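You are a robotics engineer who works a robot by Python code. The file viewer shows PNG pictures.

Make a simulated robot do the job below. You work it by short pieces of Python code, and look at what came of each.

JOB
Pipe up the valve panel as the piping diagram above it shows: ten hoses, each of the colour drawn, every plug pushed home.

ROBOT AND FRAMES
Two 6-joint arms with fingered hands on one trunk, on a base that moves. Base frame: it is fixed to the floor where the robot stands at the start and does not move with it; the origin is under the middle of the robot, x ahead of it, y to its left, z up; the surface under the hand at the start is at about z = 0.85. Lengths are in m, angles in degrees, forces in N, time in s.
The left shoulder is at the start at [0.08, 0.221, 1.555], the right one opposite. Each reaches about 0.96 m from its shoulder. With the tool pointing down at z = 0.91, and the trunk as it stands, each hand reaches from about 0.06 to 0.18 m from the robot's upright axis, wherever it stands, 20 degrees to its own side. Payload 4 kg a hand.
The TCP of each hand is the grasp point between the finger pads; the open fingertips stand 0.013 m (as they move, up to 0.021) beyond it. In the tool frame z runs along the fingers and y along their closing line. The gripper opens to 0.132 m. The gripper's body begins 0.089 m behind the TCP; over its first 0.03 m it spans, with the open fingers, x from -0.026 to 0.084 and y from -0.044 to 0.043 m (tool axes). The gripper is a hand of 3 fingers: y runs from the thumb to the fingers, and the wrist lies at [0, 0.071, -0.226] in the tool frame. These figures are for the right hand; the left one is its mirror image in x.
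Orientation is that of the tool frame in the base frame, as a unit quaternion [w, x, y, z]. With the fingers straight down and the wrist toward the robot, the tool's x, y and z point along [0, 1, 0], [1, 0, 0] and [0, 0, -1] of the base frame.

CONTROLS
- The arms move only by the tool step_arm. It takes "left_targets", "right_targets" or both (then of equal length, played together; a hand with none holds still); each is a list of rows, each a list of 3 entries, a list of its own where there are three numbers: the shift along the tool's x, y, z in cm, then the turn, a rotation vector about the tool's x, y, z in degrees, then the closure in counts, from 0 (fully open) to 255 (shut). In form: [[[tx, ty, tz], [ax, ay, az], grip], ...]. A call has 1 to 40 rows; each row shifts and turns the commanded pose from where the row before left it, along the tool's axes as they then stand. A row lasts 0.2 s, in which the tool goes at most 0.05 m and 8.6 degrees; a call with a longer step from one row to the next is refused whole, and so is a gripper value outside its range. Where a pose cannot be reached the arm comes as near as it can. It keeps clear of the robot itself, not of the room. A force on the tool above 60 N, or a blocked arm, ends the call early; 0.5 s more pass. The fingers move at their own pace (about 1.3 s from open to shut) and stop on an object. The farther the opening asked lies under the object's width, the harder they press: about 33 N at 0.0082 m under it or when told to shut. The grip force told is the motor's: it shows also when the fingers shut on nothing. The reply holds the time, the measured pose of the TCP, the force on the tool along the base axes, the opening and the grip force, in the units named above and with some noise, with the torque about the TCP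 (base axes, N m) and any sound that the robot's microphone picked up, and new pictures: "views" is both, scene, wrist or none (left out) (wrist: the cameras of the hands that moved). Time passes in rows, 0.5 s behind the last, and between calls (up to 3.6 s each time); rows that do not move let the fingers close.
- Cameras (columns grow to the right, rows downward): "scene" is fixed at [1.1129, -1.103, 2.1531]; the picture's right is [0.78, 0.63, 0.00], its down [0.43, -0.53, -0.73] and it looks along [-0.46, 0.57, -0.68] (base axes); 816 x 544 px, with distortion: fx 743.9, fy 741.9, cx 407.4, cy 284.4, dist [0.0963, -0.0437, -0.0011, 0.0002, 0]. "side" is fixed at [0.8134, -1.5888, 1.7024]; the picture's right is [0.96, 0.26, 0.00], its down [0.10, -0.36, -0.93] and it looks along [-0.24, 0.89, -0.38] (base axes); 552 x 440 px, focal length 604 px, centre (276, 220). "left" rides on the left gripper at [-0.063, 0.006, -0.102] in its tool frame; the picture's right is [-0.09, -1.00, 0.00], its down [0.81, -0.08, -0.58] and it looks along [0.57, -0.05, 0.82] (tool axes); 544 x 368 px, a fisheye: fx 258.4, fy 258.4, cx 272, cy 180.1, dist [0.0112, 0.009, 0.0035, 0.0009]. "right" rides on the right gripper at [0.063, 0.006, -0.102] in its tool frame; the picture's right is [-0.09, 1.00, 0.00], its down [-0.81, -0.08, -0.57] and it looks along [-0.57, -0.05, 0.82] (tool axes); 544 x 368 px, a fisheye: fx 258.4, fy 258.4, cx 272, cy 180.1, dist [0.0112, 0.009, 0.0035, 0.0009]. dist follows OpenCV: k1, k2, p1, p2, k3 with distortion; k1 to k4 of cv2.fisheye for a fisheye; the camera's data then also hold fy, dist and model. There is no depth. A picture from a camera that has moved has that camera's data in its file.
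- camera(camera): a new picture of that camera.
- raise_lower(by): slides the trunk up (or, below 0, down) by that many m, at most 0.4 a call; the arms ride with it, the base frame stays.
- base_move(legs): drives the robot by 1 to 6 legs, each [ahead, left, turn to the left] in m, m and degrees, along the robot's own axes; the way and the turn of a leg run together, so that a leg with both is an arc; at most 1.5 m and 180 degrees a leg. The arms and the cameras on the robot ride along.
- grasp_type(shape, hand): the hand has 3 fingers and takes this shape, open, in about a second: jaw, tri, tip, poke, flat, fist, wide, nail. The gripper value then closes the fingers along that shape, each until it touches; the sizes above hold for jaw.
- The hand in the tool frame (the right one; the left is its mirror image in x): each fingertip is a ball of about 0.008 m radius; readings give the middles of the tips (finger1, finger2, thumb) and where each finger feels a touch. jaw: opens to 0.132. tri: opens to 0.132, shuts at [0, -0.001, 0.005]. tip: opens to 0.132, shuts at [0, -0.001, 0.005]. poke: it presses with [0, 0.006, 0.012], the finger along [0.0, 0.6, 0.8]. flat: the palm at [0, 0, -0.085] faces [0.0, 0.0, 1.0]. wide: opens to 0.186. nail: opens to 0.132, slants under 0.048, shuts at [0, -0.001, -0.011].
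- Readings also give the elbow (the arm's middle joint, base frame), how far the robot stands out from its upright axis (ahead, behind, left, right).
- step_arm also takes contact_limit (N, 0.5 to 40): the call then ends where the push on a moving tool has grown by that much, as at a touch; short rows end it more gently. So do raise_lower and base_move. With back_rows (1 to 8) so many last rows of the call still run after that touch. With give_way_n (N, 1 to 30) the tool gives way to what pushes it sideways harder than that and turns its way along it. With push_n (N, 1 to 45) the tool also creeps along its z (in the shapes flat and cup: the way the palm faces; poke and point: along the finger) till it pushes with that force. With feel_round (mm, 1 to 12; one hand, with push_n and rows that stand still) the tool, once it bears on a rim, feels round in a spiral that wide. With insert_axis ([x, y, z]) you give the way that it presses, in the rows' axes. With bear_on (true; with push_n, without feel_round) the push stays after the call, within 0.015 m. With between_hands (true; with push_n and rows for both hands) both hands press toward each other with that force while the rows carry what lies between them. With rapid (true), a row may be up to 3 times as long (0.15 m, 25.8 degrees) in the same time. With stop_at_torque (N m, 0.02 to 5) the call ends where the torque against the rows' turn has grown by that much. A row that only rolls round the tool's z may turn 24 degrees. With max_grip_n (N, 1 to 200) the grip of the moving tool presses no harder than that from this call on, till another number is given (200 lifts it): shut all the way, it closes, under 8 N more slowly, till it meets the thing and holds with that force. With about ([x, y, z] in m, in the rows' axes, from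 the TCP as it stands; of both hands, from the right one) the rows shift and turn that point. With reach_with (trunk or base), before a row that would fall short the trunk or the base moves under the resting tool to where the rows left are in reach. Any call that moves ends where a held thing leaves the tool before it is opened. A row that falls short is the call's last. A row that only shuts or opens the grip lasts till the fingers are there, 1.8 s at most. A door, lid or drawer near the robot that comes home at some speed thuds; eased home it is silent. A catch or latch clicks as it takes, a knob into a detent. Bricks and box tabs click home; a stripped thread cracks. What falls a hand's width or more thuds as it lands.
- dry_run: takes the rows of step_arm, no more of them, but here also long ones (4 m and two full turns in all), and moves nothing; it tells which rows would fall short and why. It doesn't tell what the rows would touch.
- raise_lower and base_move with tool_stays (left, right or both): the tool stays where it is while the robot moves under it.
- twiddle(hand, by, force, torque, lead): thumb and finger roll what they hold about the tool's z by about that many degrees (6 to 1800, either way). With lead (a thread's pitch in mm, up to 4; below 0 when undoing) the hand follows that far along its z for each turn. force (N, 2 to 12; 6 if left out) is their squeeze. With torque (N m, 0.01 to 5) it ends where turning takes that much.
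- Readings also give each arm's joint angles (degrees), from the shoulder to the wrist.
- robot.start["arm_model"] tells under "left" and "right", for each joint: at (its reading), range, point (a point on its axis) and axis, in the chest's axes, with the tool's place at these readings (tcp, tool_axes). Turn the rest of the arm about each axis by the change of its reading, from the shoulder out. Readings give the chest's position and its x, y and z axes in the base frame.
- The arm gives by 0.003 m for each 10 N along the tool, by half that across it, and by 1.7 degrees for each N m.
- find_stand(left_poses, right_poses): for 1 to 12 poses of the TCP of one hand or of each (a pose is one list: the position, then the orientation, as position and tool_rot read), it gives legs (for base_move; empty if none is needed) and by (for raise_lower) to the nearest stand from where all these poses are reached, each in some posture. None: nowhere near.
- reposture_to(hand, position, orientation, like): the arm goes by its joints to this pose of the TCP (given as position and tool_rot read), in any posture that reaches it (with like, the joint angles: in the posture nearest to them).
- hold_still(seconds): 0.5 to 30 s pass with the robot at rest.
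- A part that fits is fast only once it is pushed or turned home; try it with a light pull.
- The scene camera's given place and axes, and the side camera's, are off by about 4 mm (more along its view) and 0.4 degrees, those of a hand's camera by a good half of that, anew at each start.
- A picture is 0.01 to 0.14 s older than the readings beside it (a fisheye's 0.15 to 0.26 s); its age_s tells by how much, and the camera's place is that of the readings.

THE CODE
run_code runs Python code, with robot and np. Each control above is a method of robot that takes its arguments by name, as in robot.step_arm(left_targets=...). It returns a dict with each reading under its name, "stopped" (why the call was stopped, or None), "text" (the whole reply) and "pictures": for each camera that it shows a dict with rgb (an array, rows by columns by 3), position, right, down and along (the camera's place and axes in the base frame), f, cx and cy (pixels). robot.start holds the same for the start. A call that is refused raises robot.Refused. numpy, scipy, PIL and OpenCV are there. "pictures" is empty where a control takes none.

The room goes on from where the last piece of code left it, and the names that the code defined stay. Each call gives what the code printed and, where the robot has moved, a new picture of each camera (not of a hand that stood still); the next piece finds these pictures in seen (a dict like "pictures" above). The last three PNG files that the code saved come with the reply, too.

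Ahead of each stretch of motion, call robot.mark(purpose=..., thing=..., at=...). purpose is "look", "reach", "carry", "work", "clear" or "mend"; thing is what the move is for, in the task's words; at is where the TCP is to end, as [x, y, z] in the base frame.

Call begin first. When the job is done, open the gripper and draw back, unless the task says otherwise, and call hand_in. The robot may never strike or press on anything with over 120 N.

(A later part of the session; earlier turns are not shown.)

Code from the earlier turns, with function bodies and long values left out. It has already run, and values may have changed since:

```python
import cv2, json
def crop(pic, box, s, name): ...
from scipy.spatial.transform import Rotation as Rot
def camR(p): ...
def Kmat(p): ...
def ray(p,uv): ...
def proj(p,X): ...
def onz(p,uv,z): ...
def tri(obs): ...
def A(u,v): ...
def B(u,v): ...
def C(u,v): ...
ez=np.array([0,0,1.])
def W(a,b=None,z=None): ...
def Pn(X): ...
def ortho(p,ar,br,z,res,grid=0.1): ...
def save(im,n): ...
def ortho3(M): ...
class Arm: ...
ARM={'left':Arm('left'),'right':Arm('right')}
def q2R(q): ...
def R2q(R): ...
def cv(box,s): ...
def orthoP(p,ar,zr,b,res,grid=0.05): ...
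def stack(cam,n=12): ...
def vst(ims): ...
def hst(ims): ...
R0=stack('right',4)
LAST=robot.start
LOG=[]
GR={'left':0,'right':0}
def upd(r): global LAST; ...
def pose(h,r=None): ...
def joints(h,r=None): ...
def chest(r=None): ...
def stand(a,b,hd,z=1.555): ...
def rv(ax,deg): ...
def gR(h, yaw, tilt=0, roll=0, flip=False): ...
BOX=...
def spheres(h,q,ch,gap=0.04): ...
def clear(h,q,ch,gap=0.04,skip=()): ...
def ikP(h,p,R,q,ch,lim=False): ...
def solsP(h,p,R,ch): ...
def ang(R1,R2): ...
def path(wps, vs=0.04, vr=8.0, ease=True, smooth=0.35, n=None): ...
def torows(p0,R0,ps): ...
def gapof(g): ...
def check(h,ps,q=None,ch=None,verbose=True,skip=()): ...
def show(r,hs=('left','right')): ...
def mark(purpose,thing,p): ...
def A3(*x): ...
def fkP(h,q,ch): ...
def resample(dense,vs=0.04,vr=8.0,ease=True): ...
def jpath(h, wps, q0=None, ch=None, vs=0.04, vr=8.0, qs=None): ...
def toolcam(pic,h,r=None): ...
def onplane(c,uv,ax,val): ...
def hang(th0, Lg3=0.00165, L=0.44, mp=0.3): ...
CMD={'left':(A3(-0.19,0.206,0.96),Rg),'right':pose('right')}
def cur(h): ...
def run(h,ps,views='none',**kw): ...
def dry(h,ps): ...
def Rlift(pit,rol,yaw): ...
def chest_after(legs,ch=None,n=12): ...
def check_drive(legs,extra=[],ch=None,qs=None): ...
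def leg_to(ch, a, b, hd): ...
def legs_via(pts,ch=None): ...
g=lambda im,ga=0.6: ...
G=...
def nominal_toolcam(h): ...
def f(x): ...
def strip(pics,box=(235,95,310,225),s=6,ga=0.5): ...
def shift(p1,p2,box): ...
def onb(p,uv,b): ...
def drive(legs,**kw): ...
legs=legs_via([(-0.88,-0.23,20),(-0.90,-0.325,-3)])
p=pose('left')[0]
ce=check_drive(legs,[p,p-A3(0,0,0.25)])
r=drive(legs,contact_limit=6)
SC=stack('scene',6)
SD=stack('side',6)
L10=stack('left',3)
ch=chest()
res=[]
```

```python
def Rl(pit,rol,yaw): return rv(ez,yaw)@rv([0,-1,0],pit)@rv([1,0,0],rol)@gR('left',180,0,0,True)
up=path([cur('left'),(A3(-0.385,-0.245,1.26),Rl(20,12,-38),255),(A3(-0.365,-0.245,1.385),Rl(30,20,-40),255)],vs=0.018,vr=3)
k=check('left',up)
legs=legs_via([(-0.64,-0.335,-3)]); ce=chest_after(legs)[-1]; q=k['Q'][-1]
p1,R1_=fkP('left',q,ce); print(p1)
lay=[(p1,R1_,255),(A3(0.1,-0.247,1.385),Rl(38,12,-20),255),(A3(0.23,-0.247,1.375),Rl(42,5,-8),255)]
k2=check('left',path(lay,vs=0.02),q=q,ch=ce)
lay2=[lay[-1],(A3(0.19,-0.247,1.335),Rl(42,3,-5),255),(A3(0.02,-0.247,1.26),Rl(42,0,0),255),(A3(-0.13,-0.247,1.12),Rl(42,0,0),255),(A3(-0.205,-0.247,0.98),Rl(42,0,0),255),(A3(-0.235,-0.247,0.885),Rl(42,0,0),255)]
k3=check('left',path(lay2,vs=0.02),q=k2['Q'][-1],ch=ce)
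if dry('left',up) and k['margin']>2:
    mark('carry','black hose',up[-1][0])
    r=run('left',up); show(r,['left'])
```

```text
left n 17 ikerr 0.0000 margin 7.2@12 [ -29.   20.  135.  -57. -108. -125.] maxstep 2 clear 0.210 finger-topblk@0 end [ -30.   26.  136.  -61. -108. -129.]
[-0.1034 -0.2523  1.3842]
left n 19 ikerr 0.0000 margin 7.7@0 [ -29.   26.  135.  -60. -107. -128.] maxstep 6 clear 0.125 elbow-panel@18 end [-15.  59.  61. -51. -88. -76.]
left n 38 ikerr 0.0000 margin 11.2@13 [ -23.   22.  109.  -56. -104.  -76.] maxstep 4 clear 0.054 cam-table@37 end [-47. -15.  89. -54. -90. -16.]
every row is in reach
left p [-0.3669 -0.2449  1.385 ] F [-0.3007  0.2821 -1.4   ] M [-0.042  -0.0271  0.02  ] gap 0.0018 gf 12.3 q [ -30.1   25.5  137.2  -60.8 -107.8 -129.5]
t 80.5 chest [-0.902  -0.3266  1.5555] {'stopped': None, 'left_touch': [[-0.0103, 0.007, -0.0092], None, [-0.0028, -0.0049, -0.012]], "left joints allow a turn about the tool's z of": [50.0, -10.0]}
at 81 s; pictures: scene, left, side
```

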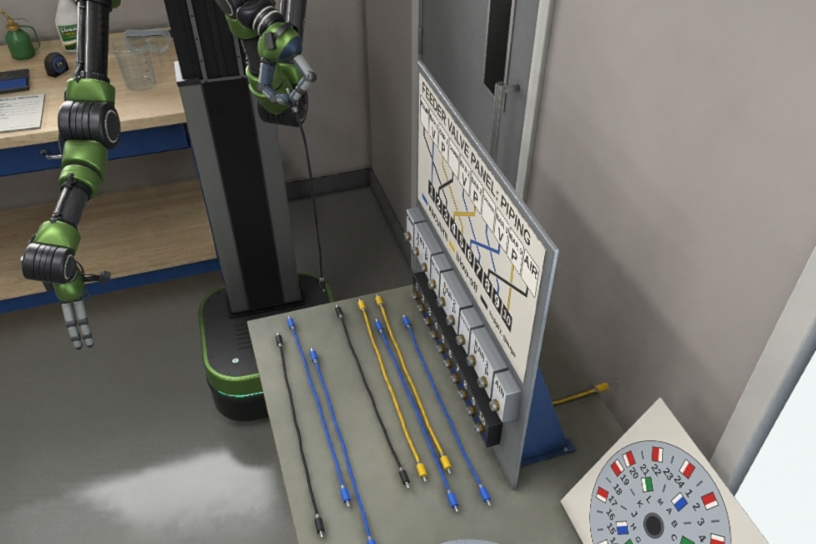

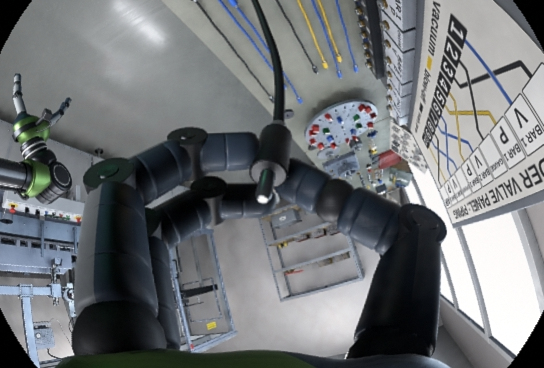

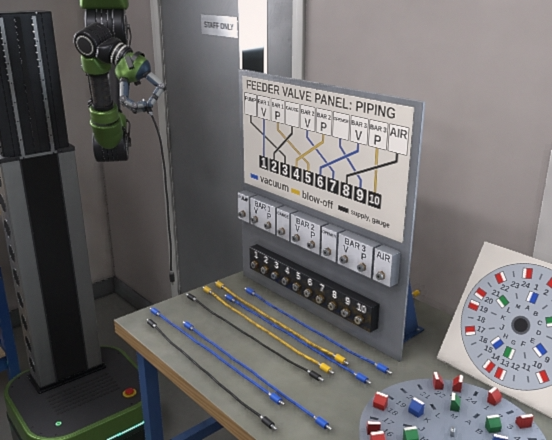

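```python
X,e=tri([(seen['scene'],(325,292)),(seen['side'],(173,285))]); print(Pn(X),e)
crop(seen['scene'],(300,260,350,310),8,'a.png')
if Pn(X)[2]>0.868:
    legs=legs_via([(-0.64,-0.335,-3)]); ce=check_drive(legs)
    mark('carry','black hose',A3(0.2,-0.255,1.38))
    r=drive(legs,contact_limit=6); show(r,['left'])
    ps=path([cur('left'),(A3(0.08,-0.258,1.385),Rl(38,12,-20),255),(A3(0.20,-0.255,1.38),Rl(42,5,-8),255)],vs=0.018,vr=3)
    k=check('left',ps)
    if dry('left',ps): r=run('left',ps); show(r,['left'])
```

```text
[-0.3323 -0.2231  0.8876] [array([1.3, 1.5]), array([-1.3, -1. ])]
left clear (np.float64(0.1485432240094484), 'elbow', 'panel') 11 end tcp [-0.1088 -0.2495  1.3861]
right clear (np.float64(0.3131975979025303), 'cam', 'table') 0 end tcp [-0.0998 -0.7609  0.9443]
base [(array([-0.64 , -0.335]), np.float64(-3.0))]
left p [-0.106  -0.2556  1.3853] F [-0.0056 -0.3605 -0.1   ] M [ 0.0024 -0.0222 -0.02  ] gap 0.0037 gf 5.1 q [ -30.1   25.6  137.2  -60.8 -107.8 -129.5]
t 87.5 chest [-0.642  -0.3368  1.5553] {'stopped': None, 'left_touch': [[-0.011, 0.006, -0.0111], None, [-0.0042, -0.0061, -0.0124]]}
left n 20 ikerr 0.0000 margin 7.9@0 [ -29.   26.  135.  -60. -107. -128.] maxstep 5 clear 0.131 elbow-panel@19 end [-16.  56.  70. -52. -92. -80.]
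every row is in reach
left p [-0.0974 -0.2546  1.3852] F [-0.9732 -0.1513 -0.3   ] M [-0.0144 -0.0331 -0.05  ] gap 0.0 gf 8.1 q [ -29.2   26.2  135.4  -60.1 -107.3 -128. ]
t 89.6 chest [-0.644  -0.3354  1.5558] {'stopped': 'stopped in row 4 (left hand): the held thing left the tool; the commanded pose is now the measured one', "left joints allow a turn about the tool's z of": [50.0, -10.0], 'heard': 'thud', 'stopped in row 4 (left hand)': 'the held thing left the tool; the commanded pose is now the measured one'}
at 90 s; pictures: scene, right, left, side, a.png
```

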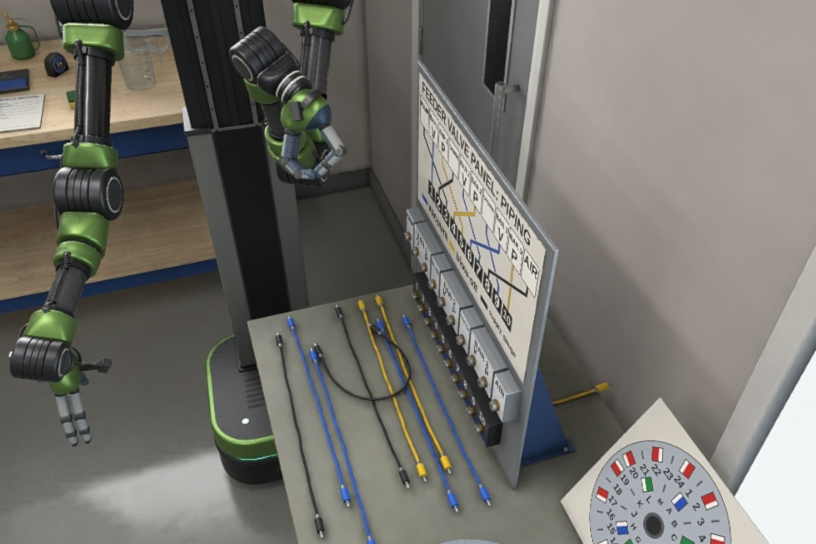

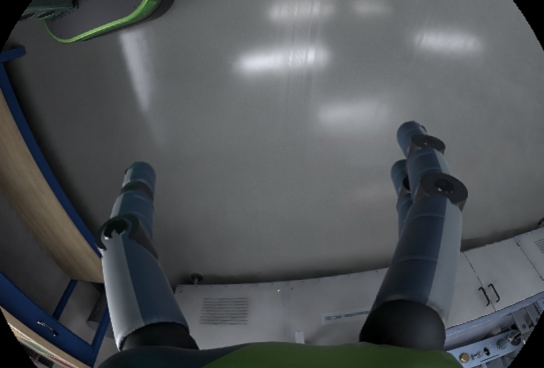

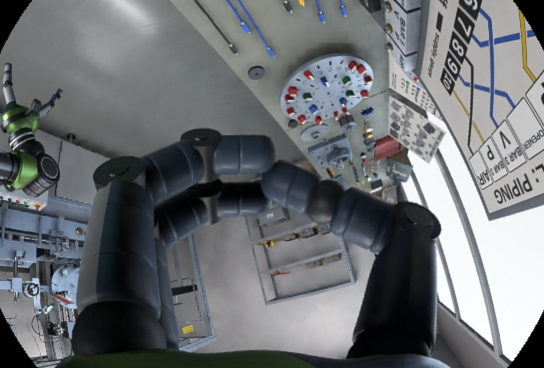

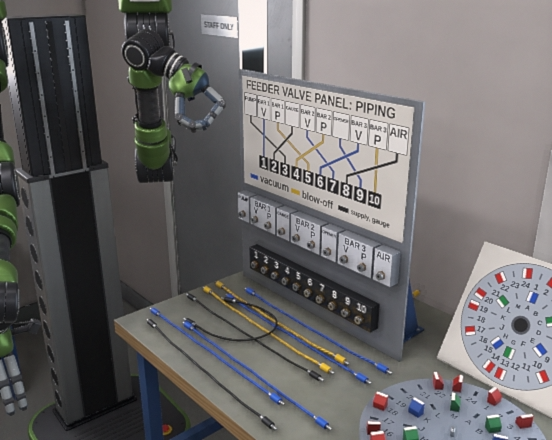

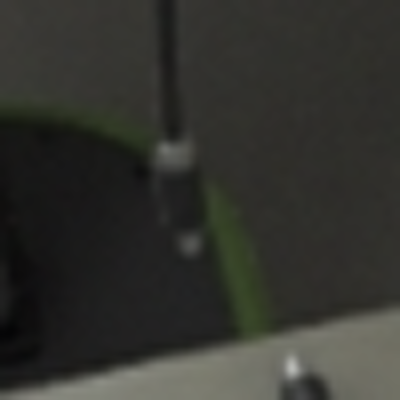

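```python
for l in LOG[-8:]: print(l['clock'],l['left_fingertips'],l.get('left_touch'),l['left_finger_gap'],l['left_grasp_force'],l['left_contact_force'],l.get('heard'))
print(LOG[-2]['text'])
SC=stack('scene',6); SD=stack('side',6)
save(vst([ortho(SC,(-0.36,0.40),(-0.44,0.0),0.858,0.0007,0.05),ortho(SD,(-0.36,0.40),(-0.44,0.0),0.858,0.0007,0.05)]),'b.png')
crop(SC,(270,290,430,420),8,'a.png'); crop(SD,(140,270,300,360),8,'c.png')
```

```text
45.3 [[-0.0121, 0.0124, -0.0107], [0.0116, 0.0131, -0.0108], [-0.0003, -0.0139, -0.0127]] [[-0.0111, 0.0072, -0.0119], [0.0091, 0.007, -0.0108], [0.0005, -0.0069, -0.013]] 0.0115 7.4 [-0.1, -0.7, -0.5] None
48.8 [[-0.0121, 0.0115, -0.0108], [0.0116, 0.0072, -0.0132], [0.0003, -0.0114, -0.0139]] [[-0.0085, 0.0073, -0.0116], None, [-0.0034, -0.0054, -0.0128]] 0.008 9.8 [-0.1, 0.3, -0.1] None
54.6 [[-0.0119, 0.0127, -0.0106], [0.0121, 0.003, -0.0131], [0.0002, -0.0102, -0.0119]] [[-0.0088, 0.0072, -0.0098], None, [-0.0025, -0.0052, -0.0117]] 0.0019 12.1 [-0.5, -0.3, -0.3] None
59.5 [[-0.0126, 0.0105, -0.0101], [0.0121, 0.003, -0.0131], [0.0, -0.0112, -0.0114]] [[-0.0097, 0.0067, -0.0093], None, [-0.0034, -0.0056, -0.0126]] 0.0018 12.3 [0.1, 0.4, -0.2] None
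68.4 [[-0.0126, 0.0105, -0.0101], [0.0121, 0.003, -0.0131], [0.0, -0.0112, -0.0114]] [[-0.01, 0.007, -0.0094], None, [-0.0033, -0.0052, -0.012]] 0.0018 11.7 [0.5, 0.0, -0.4] None
80.5 [[-0.0126, 0.0105, -0.0101], [0.0121, 0.003, -0.0131], [0.0, -0.0112, -0.0114]] [[-0.0103, 0.007, -0.0092], None, [-0.0028, -0.0049, -0.012]] 0.0018 12.3 [-0.1, 0.4, -1.4] None
87.5 [[-0.0126, 0.0105, -0.0101], [0.012, 0.0059, -0.0127], [0.0003, -0.0124, -0.0126]] [[-0.011, 0.006, -0.0111], None, [-0.0042, -0.0061, -0.0124]] 0.0037 5.1 [-0.2, -0.3, -0.1] None
89.6 [[-0.012, 0.0046, -0.0113], [0.0121, 0.0049, -0.0114], [0.0006, -0.0049, -0.0154]] None 0.0 8.1 [-0.9, 0.4, -0.3] thud
clock: 87.5
left_position: [0.3014, -0.3494, 1.3853]
left_tool_rot: [0.016, 0.79, -0.531, 0.306]
left_contact_force: [-0.2, -0.3, -0.1]
left_moment: [-0.01, -0.02, -0.02]
left_finger_gap: 0.0037
left_grasp_force: 5.1
left_shape: nail
left_fingertips: [[-0.0126, 0.0105, -0.0101], [0.012, 0.0059, -0.0127], [0.0003, -0.0124, -0.0126]]
left_touch: [[-0.011, 0.006, -0.0111], -, [-0.0042, -0.0061, -0.0124]]
left_joint angles: [-30.1, 25.6, 0.0, 137.2, -60.8, -107.8, -129.5]
left_elbow: [0.0751, -0.1685, 1.2342]
right_position: [0.0275, -0.7811, 0.9408]
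right_tool_rot: [-0.002, 0.891, 0.454, 0.0]
right_contact_force: [0.6, 0.8, 0.9]
right_moment: [0.0, -0.01, -0.03]
right_finger_gap: 0.1321
right_grasp_force: 0.1
right_shape: jaw
right_fingertips: [[0.0124, 0.0735, 0.0052], [-0.0122, 0.0739, 0.0043], [-0.0004, -0.0752, 0.0048]]
right_joint angles: [17.8, 37.6, 0.0, 40.0, -12.5, -115.6, -19.3]
right_elbow: [-0.1153, -0.5527, 1.2809]
trunk travel left (down, up): [-0.808, 0.032]
robot x, y, heading: [-0.1966, -0.1233, -36.2]
stands out: [0.704, 0.29, 0.317, 0.45]
chest position: [-0.1931, -0.1273, 1.5553]
chest axes: [[0.8082, -0.5889, -0.0037], [0.5889, 0.8082, 0.001], [0.0025, -0.003, 1.0]]
at 90 s; pictures: b.png, a.png, c.png
```

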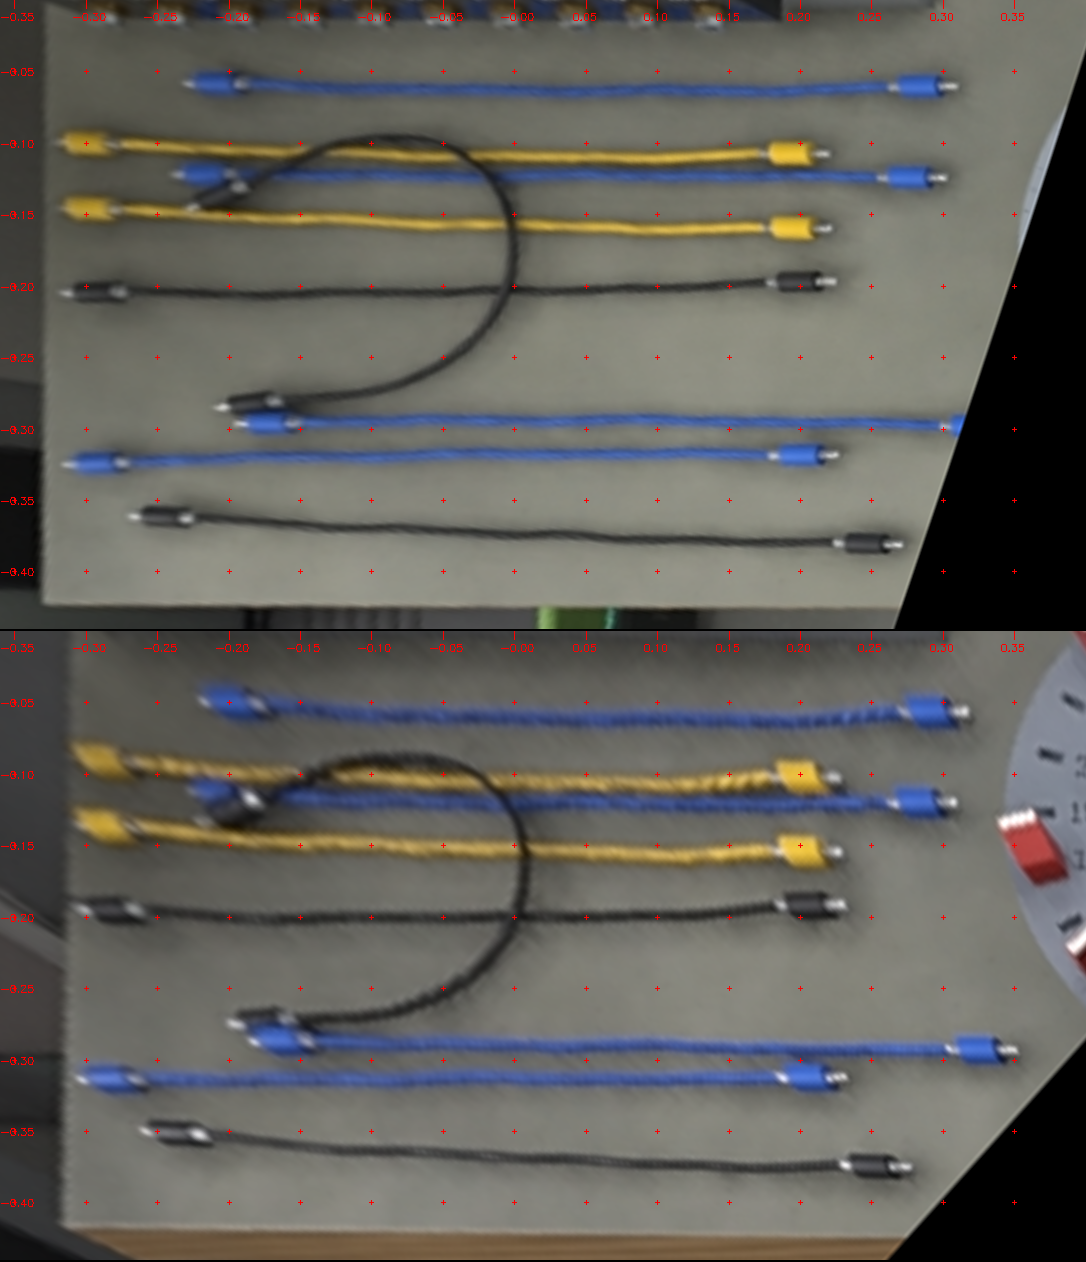

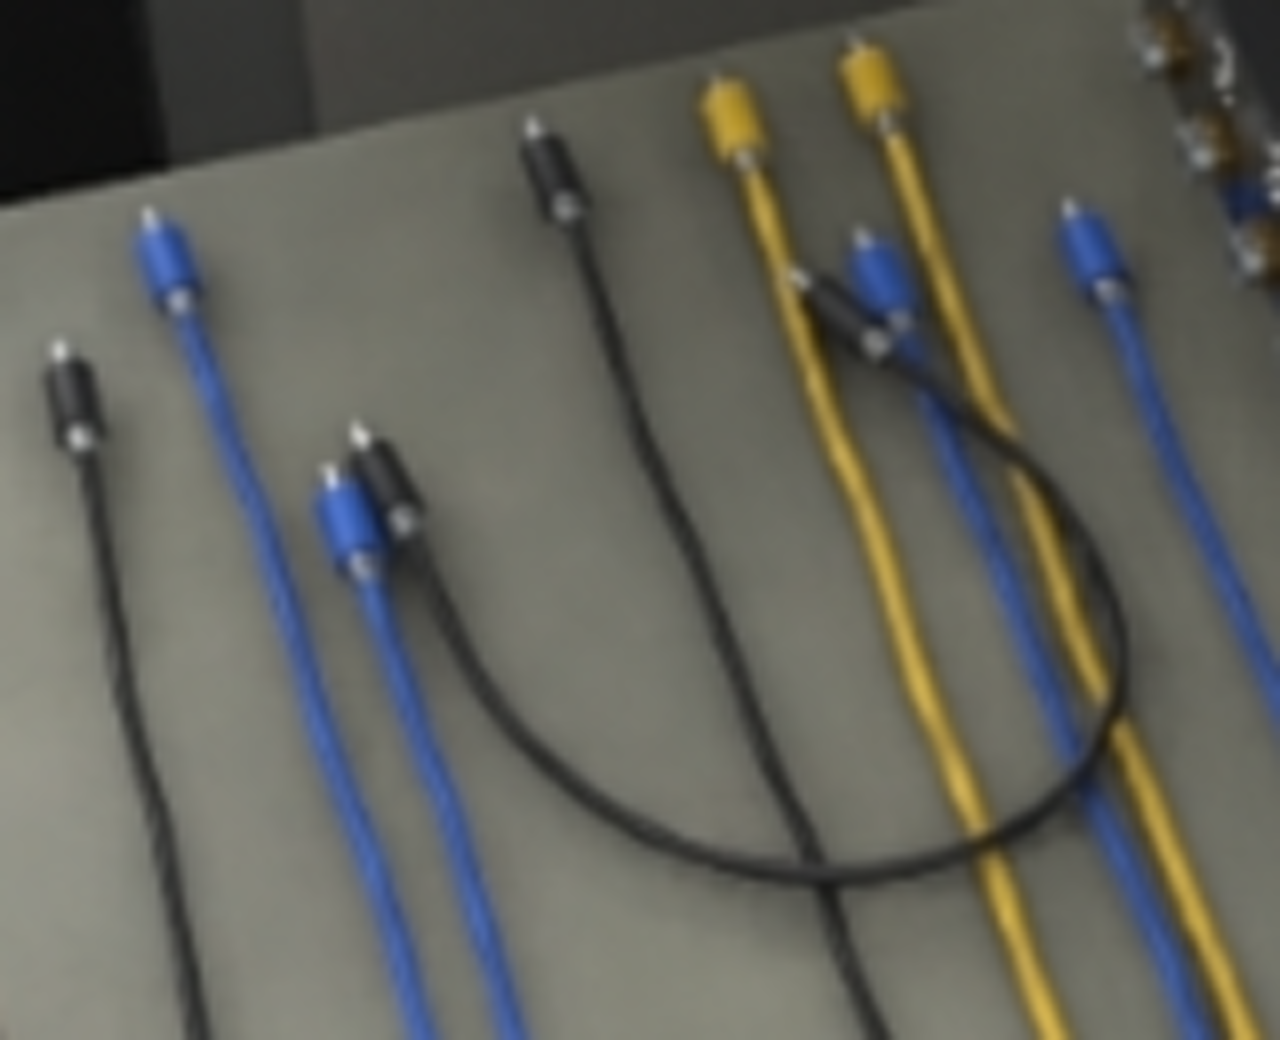

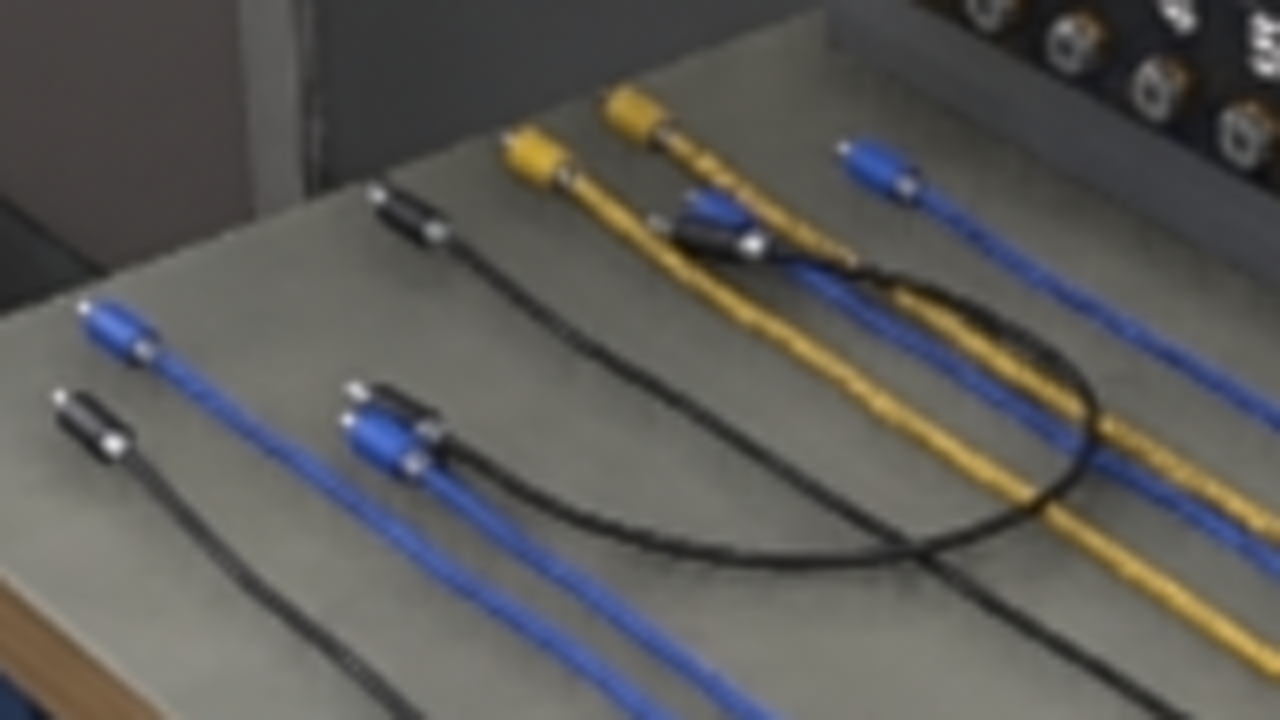

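```python
k_=cv((0,0),2.4)
print('leg foot',[Pn(onz(L10,k_(u,v),0)) for u,v in[(586,68),(604,66),(606,78)]])
print('leg top',tri([(SD,(140,362)),(L10,k_(560,205))])[0]@np.eye(3), Pn(tri([(SD,(140,362)),(L10,k_(560,205))])[0]))
crop(G(SD['rgb'],0.6),(0,300,330,440),4,'a.png')
im=ortho(SC,(-1.05,-0.25),(-0.75,0.0),0.25,0.001,0.1); save(G(im,0.6),'b.png')
print('dial red',Pn(tri([(SD,(380,396)),(R0,(537,222))])[0]),tri([(SD,(380,396)),(R0,(537,222))])[1])
print('weight',Pn(tri([(R0,(340,299)),(L10,k_(838,657))])[0]))
print(chest()[0],LAST['robot x, y, heading'],Pn([LAST['robot x, y, heading'][0],LAST['robot x, y, heading'][1],0]))
```

```text
leg foot [array([-0.3091, -0.365 ,  0.    ]), array([-0.2942, -0.3348,  0.    ]), array([-0.272 , -0.3443,  0.    ])]
leg top [ 0.0776 -0.3287  0.7022] [-0.3054 -0.3595  0.7022]
dial red [ 0.3806 -0.1264  0.909 ] [array([ 15.7, -16.4]), array([-45.1,   2.1])]
weight [ 0.3788 -0.3708  0.8481]
[-0.644  -0.3354  1.5558] [-0.1968, -0.1232, -36.2] [-0.6474 -0.3353  0.    ]
at 90 s; pictures: a.png, b.png
```

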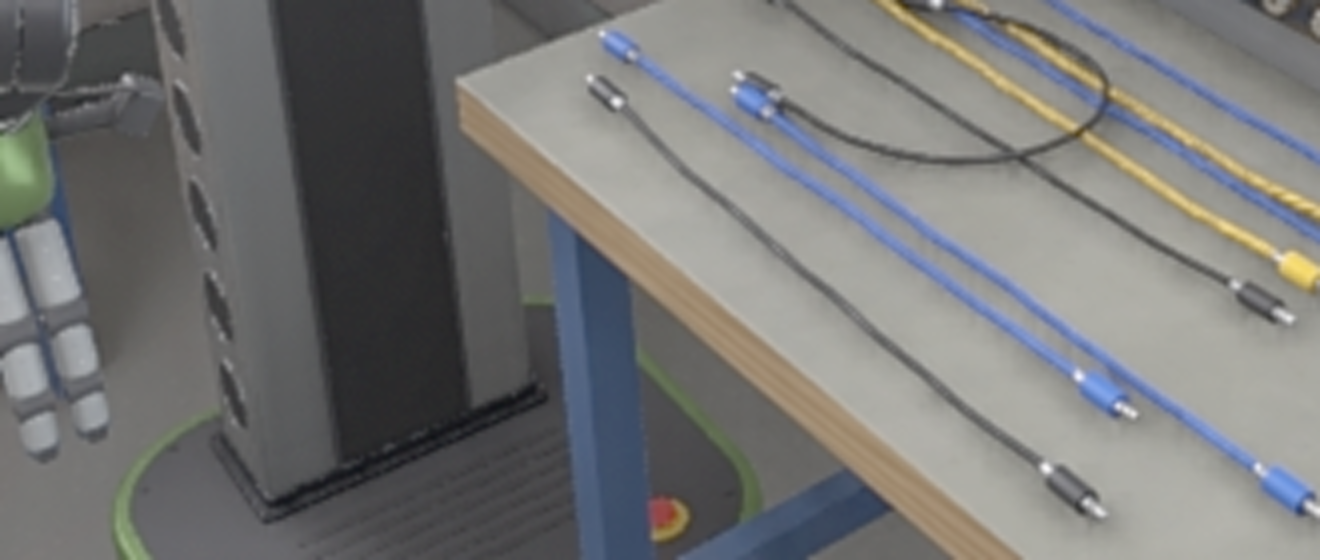

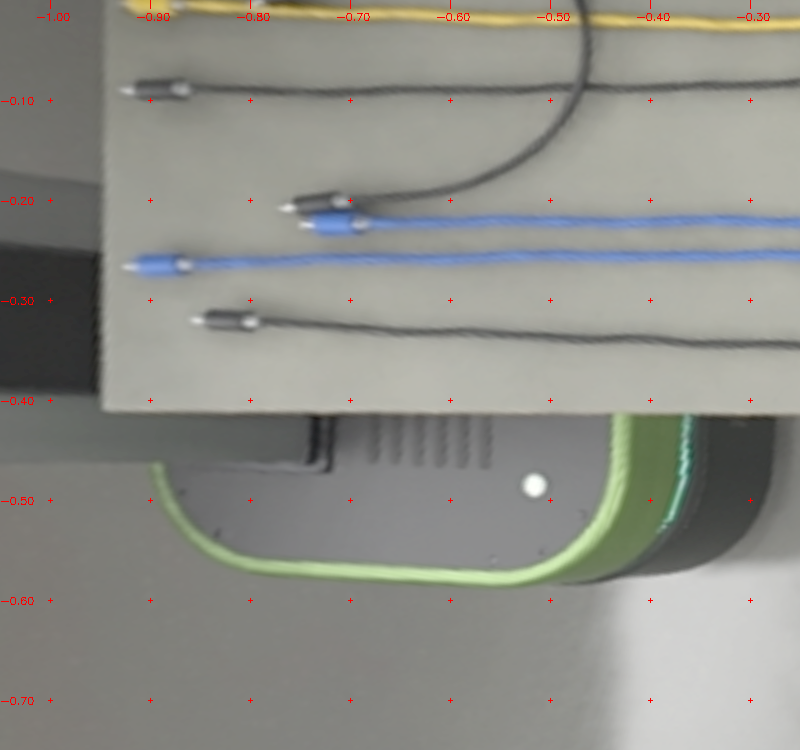

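```python
TA=-0.2475+0.0552*np.arange(10); BA=-0.1935+0.0432*np.arange(10); ZT=1.078; ZB=0.936; BF=-0.042
BOX['dial']=([0.395,-0.33,0.85],[0.8,0.06,0.97])
BLO=np.array([v[0] for v in BOX.values()]);BHI=np.array([v[1] for v in BOX.values()]);BN=list(BOX)
def best(h,p,R,ch):
    S=[q for q in solsP(h,p,R,ch) if q[4]<0]
    if not S: return None
    return max(S,key=ARM[h].margin)
ops=[('K2','right',(-0.207,-0.136,0.863),205,0,0),('L2l','right',(-0.3,-0.1,0.863),180,7,0),('L1l','right',(-0.12,-0.085,0.863),165,7,0),('L1r','left',(0.287,-0.06,0.863),0,7,0),('L4r','left',(0.197,-0.158,0.863),0,7,0),
 ('L5l','left',(-0.29,-0.2,0.863),180,7,0),('L8r','right',(0.325,-0.29,0.863),0,7,0),('L10r','right',(0.25,-0.375,0.863),0,7,0),
 ('B7','left',(BA[6],-0.056,0.941),90,8,0),('B6','left',(BA[5],-0.056,0.941),90,9,-50),('B4','left',(BA[3],-0.056,0.941),90,9,-60),('B1','left',(BA[0],-0.056,0.941),90,9,-20),
 ('B8','right',(BA[7],-0.056,0.941),90,9,45),('T5','right',(TA[4],-0.056,1.083),90,7,0),('T5','right',(TA[4],-0.056,1.083),90,7,20),('T3','right',(TA[2],-0.056,1.083),90,7,0),('T3','right',(TA[2],-0.056,1.083),90,7,20),('T8','right',(TA[7],-0.056,1.083),90,7,0),('T1','left',(TA[0],-0.056,1.083),90,7,0)]
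print(gR('right',90,0,30))
for n,h,p,yaw,t,ro in ops:
    out=[]
    for zc in(1.555,1.47,1.38):
        ch=stand(0,-0.64,90,zc); q=best(h,A3(*p),gR(h,yaw,t,ro),ch)
        out.append('   --   ' if q is None else '%4.0f %s'%(ARM[h].margin(q),np.round(q).astype(int)))
    print(n,h,ro,' | '.join(out))
```

```text
[[-0.    -0.866 -0.5  ]
 [-1.     0.     0.   ]
 [ 0.     0.5   -0.866]]
K2 right 0   27 [ -48   35   29  -29  -30 -136] |   22 [ -48   26   59  -19  -50 -150] |   17 [ -48   25   76  -16  -64 -155]
L2l right 0    --    |    --    |   41 [ -51   45   43  -31  -59 -117]
L1l right 0   37 [ -39   30   39  -41  -46 -100] |   54 [ -39   23   64  -32  -61 -114] |   41 [ -39   23   80  -29  -74 -122]
L1r left 0    --    |    --    |   29 [ -48   51   31  -31  -53 -117]
L4r left 0   40 [ -49   28   42  -38  -44 -106] |   53 [ -49   22   66  -30  -59 -119] |   43 [ -49   22   81  -27  -72 -127]
L5l left 0   -2 [   5   11   67  -10 -117   -4] |  -17 [   5    8   85  -12 -132   -8] |  -32 [   5   10   98  -16 -147  -13]
L8r right 0   -3 [  13   -3   83  -15 -118  -13] |  -17 [  13   -4   99  -18 -132  -18] |  -31 [  13   -3  113  -25 -146  -26]
L10r right 0   -5 [   1  -17   96   -7 -120    1] |  -19 [   1  -19  112   -8 -134   -1] |  -34 [   1  -17  126  -11 -149   -5]
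B7 left 0   22 [-37  43  29 -35 -93 -45] |    6 [ -37   36   55  -38 -109  -57] |   -5 [ -37   37   69  -42 -120  -67]
B6 left -50   40 [-14  18  66   8 -75 -71] |   25 [-14  17  82   8 -90 -69] |   11 [ -14   19   94    8 -104  -67]
B4 left -60   41 [  0  16  64  20 -74 -87] |   26 [  0  14  82  19 -89 -82] |   13 [   0   16   94   20 -102  -77]
B1 left -20   29 [ -2  14  77 -21 -86 -83] |   16 [ -2  15  91 -21 -99 -88] |    3 [  -2   19  101  -22 -112  -93]
B8 right 45   35 [  0  15  72   5 -80 -84] |   20 [  0  14  87   5 -95 -83] |    6 [   0   17   98    5 -109  -82]
T5 right 0   -2 [ -33   33   71  -41 -117  -69] |  -11 [ -33   36   80  -46 -126  -79] |  -18 [ -33   42   85  -53 -133  -90]
T5 right 20    3 [ -26   26   83  -22 -112  -68] |   -9 [ -26   31   91  -25 -124  -74] |  -19 [ -26   38   95  -29 -134  -80]
T3 right 0    2 [ -42   47   46  -36 -113  -54] |   -9 [ -42   48   58  -41 -124  -64] |  -17 [ -42   53   64  -46 -132  -73]
T3 right 20    5 [ -36   36   67  -21 -110  -57] |   -6 [ -36   39   76  -23 -121  -62] |  -16 [ -36   46   81  -26 -131  -67]
T8 right 0    3 [ -18   21   90  -44 -112  -86] |   -5 [ -18   26   98  -48 -120  -96] |  -13 [ -17   33  102  -54 -128 -108]
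T1 left 0   10 [  -5   18   94  -42 -105  -96] |    1 [  -5   23  102  -45 -114 -106] |   -8 [  -5   31  107  -51 -123 -116]
at 90 s; pictures: none, as the robot has not moved
```

```python
def qpath(h,qs,gs,ch=None,vs=0.04,vr=8.0):
    from scipy.interpolate import PchipInterpolator
    ch=ch or chest(); q0,e=ikP(h,CMD[h][0],CMD[h][1],joints(h),ch); Q=np.array([q0]+list(qs),float)
    s=np.r_[0,np.cumsum(np.linalg.norm(np.diff(Q,axis=0),axis=1)+1e-3)]; f=PchipInterpolator(s,Q); Gs=[GR[h]]+list(gs)
    dense=[fkP(h,f(t),ch)+(np.interp(t,s,Gs),) for t in np.linspace(0,s[-1],int(s[-1])+3)]
    return resample(dense,vs,vr)
def run2(pl,pr,views='none',**kw):
    n=max(len(pl),len(pr)); pl=pl+[pl[-1]]*(n-len(pl)); pr=pr+[pr[-1]]*(n-len(pr))
    rl=torows(*CMD['left'],pl); rr=torows(*CMD['right'],pr)
    for i in range(0,n,40):
        r=upd(robot.step_arm(left_targets=rl[i:i+40],right_targets=rr[i:i+40],views=views if i+40>=n else 'none',**kw))
        if r['stopped']: break
    for h,p in(('left',pl),('right',pr)):
        GR[h]=int(round(p[-1][2])); CMD[h]=pose(h) if r['stopped'] else (p[-1][0],p[-1][1])
    return r
CMD['left']=pose('left'); CMD['right']=pose('right')
S2=stand(0,-0.64,90)
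qL=[12,-12,105,-38,-98,-105]; qR=[-22,-8,100,-30,-82,-135]
for h,q in(('left',qL),('right',qR)):
    p,R=fkP(h,q,S2); print(h,p,R.T, 'now',fkP(h,q,chest())[0])
pl=qpath('left',[qL],[185]); pr=qpath('right',[qR],[190])
check('left',pl); check('right',pr); dry('left',pl); dry('right',pr)
legs=legs_via([(-0.66,-0.56,15),(-0.42,-0.78,55),(0.0,-0.72,90),(0.0,-0.64,90)]); print(np.round(legs,3))
ce=check_drive(legs,qs={'left':qL,'right':qR})
C_=chest_after(legs); print('base to leg',min(np.linalg.norm(c[0][:2]-[-0.28,-0.35]) for c in C_),'to corner',min(np.linalg.norm(c[0][:2]-[-0.32,-0.42]) for c in C_))
```

```text
left [-0.3363 -0.3207  0.9369] [[-0.0829  0.9738 -0.212 ]
 [ 0.9932  0.0982  0.0631]
 [ 0.0823 -0.2053 -0.9752]] now [-0.3078 -0.0171  0.9371]
right [ 0.1593 -0.2603  0.9258] [[ 0.8789 -0.4104  0.2431]
 [-0.4581 -0.8683  0.1902]
 [ 0.1331 -0.2785 -0.9512]] now [-0.2758 -0.5154  0.9253]
left n 17 ikerr 0.0000 margin 8.1@0 [ -28.   25.  134.  -59. -107. -127.] maxstep 3 clear -0.037 flange-topblk@16 end [  12.  -12.  105.  -38.  -98. -105.]
right n 22 ikerr 0.0000 margin 1.5@0 [  17.   38.   38.  -13. -114.  -21.] maxstep 6 clear 0.159 hand-table@16 end [ -22.   -8.  100.  -30.  -82. -135.]
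every row is in reach
every row is in reach
[[-0.039 -0.223 18.271]
 [ 0.072 -0.324 40.   ]
 [ 0.186 -0.388 35.   ]
 [ 0.08   0.     0.   ]]
left clear (np.float64(-0.024665770889549937), 'hand', 'panel') 0 end tcp [-0.337  -0.3225  0.9352]
right clear (np.float64(0.13888125302791826), 'hand', 'topports') 47 end tcp [ 0.1586 -0.2621  0.9234]
base [(array([-0.66, -0.56]), np.float64(15.0)), (array([-0.42, -0.78]), np.float64(55.0)), (array([ 0.  , -0.72]), np.float64(90.0)), (array([ 0.  , -0.64]), np.float64(90.0))]
base to leg 0.3680542040219039 to corner 0.33464365464003853
at 90 s; pictures: scene, side
```

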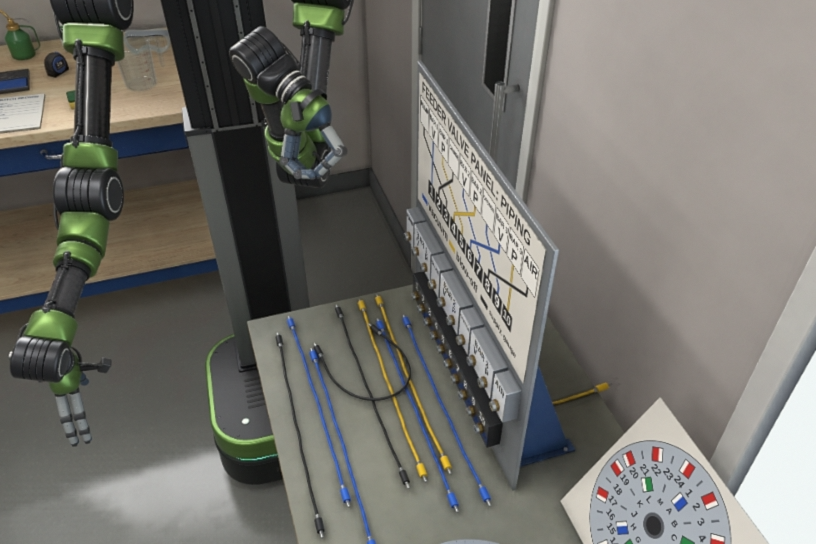

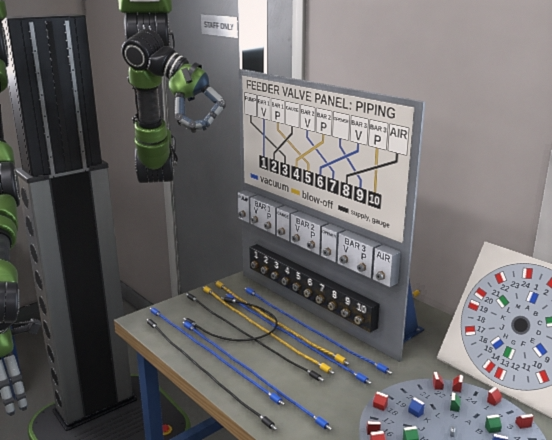

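```python
qL=[-12,-8,122,-45,-104,-112]; qR=[-22,-10,112,-30,-88,-135]
pl=qpath('left',[qL],[185]); pr=qpath('right',[qR],[190])
a=check('left',pl); b=check('right',pr)
legs=legs_via([(-0.67,-0.56,15),(-0.43,-0.79,55),(0.0,-0.73,90),(0.0,-0.65,90)])
ce=check_drive(legs,qs={'left':qL,'right':qR})
if a['clear']>0.04 and b['clear']>0.04:
    mark('reach','black hose lying across the others',A3(-0.2,-0.14,0.9))
    r=run2(pl,pr); show(r)
    r=drive(legs); show(r); print(r['robot x, y, heading'])
```

```text
left n 12 ikerr 0.0000 margin 8.0@0 [ -28.   25.  134.  -59. -107. -127.] maxstep 4 clear 0.038 finger-topports@11 end [ -12.   -8.  122.  -45. -104. -112.]
right n 22 ikerr 0.0000 margin 1.4@0 [  17.   38.   38.  -13. -114.  -21.] maxstep 6 clear 0.197 hand-table@14 end [ -22.  -10.  112.  -30.  -88. -135.]
left clear (np.float64(0.052569821120170585), 'finger', 'topports') 0 end tcp [-0.2387 -0.2464  1.0612]
right clear (np.float64(0.1540083138860979), 'hand', 'topports') 47 end tcp [ 0.1555 -0.2707  0.9824]
base [(array([-0.67, -0.56]), np.float64(15.0)), (array([-0.43, -0.79]), np.float64(55.0)), (array([ 0.  , -0.73]), np.float64(90.0)), (array([ 0.  , -0.65]), np.float64(90.0))]
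at 90 s; pictures: none, as the robot has not moved
```

```python
qL=[-20,-10,124,-45,-104,-114]
pl=qpath('left',[qL],[185]); a=check('left',pl)
ce=check_drive(legs,qs={'left':qL,'right':qR})
if a['clear']>0.05:
    mark('reach','black hose lying across the others',A3(-0.2,-0.14,0.9))
    r=run2(pl,pr); show(r)
    r=drive(legs); show(r); print(r['robot x, y, heading'])
```

```text
left n 12 ikerr 0.0000 margin 8.0@0 [ -29.   25.  134.  -59. -107. -127.] maxstep 4 clear 0.079 finger-topports@11 end [ -20.  -10.  124.  -45. -104. -114.]
left clear (np.float64(0.09315885638684619), 'finger', 'topports') 0 end tcp [-0.1988 -0.2625  1.062 ]
right clear (np.float64(0.1540083138860979), 'hand', 'topports') 47 end tcp [ 0.1555 -0.2707  0.9824]
base [(array([-0.67, -0.56]), np.float64(15.0)), (array([-0.43, -0.79]), np.float64(55.0)), (array([ 0.  , -0.73]), np.float64(90.0)), (array([ 0.  , -0.65]), np.float64(90.0))]
left p [-0.2463 -0.1565  1.0618] F [-0.0542  0.0841  0.    ] M [0.003  0.0138 0.03  ] gap 0.0358 gf 0.1 q [ -19.8  -10.5  124.4  -45.  -103.6 -113.9]
right p [-0.2756 -0.5103  0.9838] F [-0.6239 -0.8779  1.1   ] M [-0.0024  0.0222  0.    ] gap 0.0325 gf 0.1 q [ -22.6  -10.3  112.7  -30.2  -88.7 -134.4]
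t 95.3 chest [-0.6448 -0.3341  1.5555] {'stopped': None, "left joints allow a turn about the tool's z of": [60.0, -10.0], "right joints allow a turn about the tool's z of": [40.0, -30.0]}
left p [-0.2101 -0.2508  1.0622] F [-0.3904 -0.1326 -0.1   ] M [ 0.0024 -0.0222  0.    ] gap 0.0358 gf 0.0 q [ -19.9  -10.6  124.4  -45.  -103.6 -113.8]
right p [ 0.1453 -0.2581  0.9857] F [ 0.6613 -0.2877 -0.1   ] M [0.0168 0.0108 0.02  ] gap 0.0325 gf 0.0 q [ -22.6  -10.4  112.7  -30.2  -88.7 -134.4]
t 102.9 chest [-0.0067 -0.6402  1.5557] {'stopped': None}
[0.1792, -0.7265, 57.8]
at 103 s; pictures: scene, right, left, side
```

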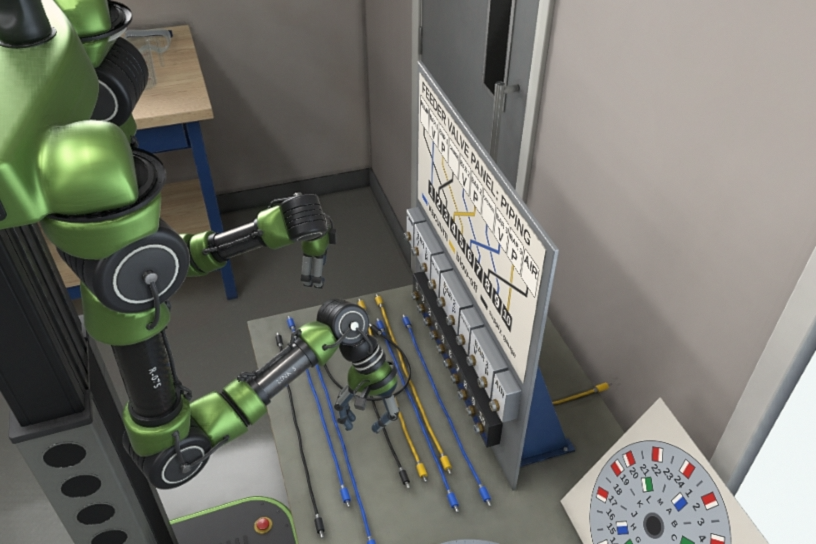

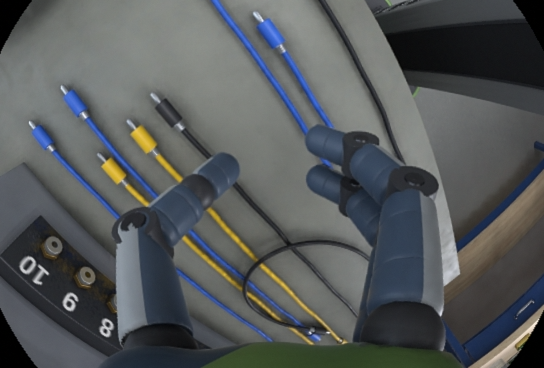

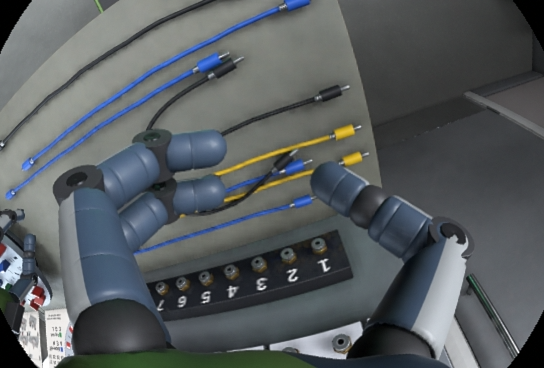

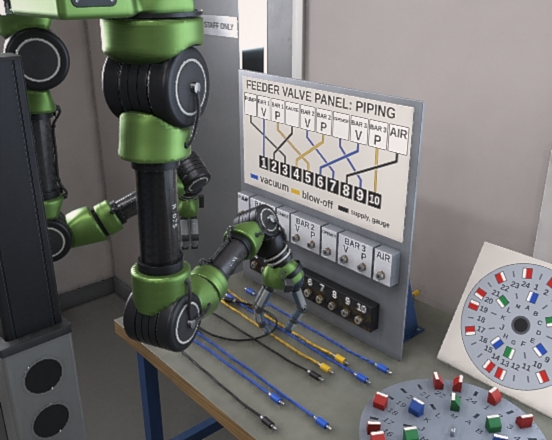

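```python
L11=stack('left',4); R2=stack('right',4); rL11=LAST
def portcrops(pic,pts,half=14,s=6,ga=0.7):
    out=[]
    for n,X in pts:
        uv=proj(pic,W(X)); c=(W(X)-pic['position'])@camR(pic).T
        if c[2]<=0 or not(half<uv[0]<pic['rgb'].shape[1]-half and half<uv[1]<pic['rgb'].shape[0]-half): continue
        x0,y0=int(round(uv[0]))-half,int(round(uv[1]))-half
        im=cv2.resize(G(pic['rgb'],ga)[y0:y0+2*half,x0:x0+2*half],None,fx=s,fy=s,interpolation=cv2.INTER_CUBIC)
        cv2.drawMarker(im,(int((uv[0]-x0+.5)*s),int((uv[1]-y0+.5)*s)),(255,0,0),cv2.MARKER_CROSS,7,1); cv2.putText(im,'%s %d,%d'%(n,x0,y0),(2,12),0,0.42,(0,255,0),1); out.append(im)
    return out
PORTS=[('B%d'%(i+1),A3(BA[i],BF,ZB)) for i in range(10)]+[('T%d'%(i+1),A3(TA[i],BF,ZT)) for i in range(10)]
rows_=[]
for pic in(L11,R2,L10,R0):
    c=portcrops(pic,PORTS)
    for i in range(0,len(c),8): rows_.append(hst(c[i:i+8]))
save(vst(rows_),'a.png')
save(ortho(L11,(-0.33,0.02),(-0.33,-0.03),0.857,0.0003,0.02),'b.png')
```

```text
at 103 s; pictures: a.png, b.png
```

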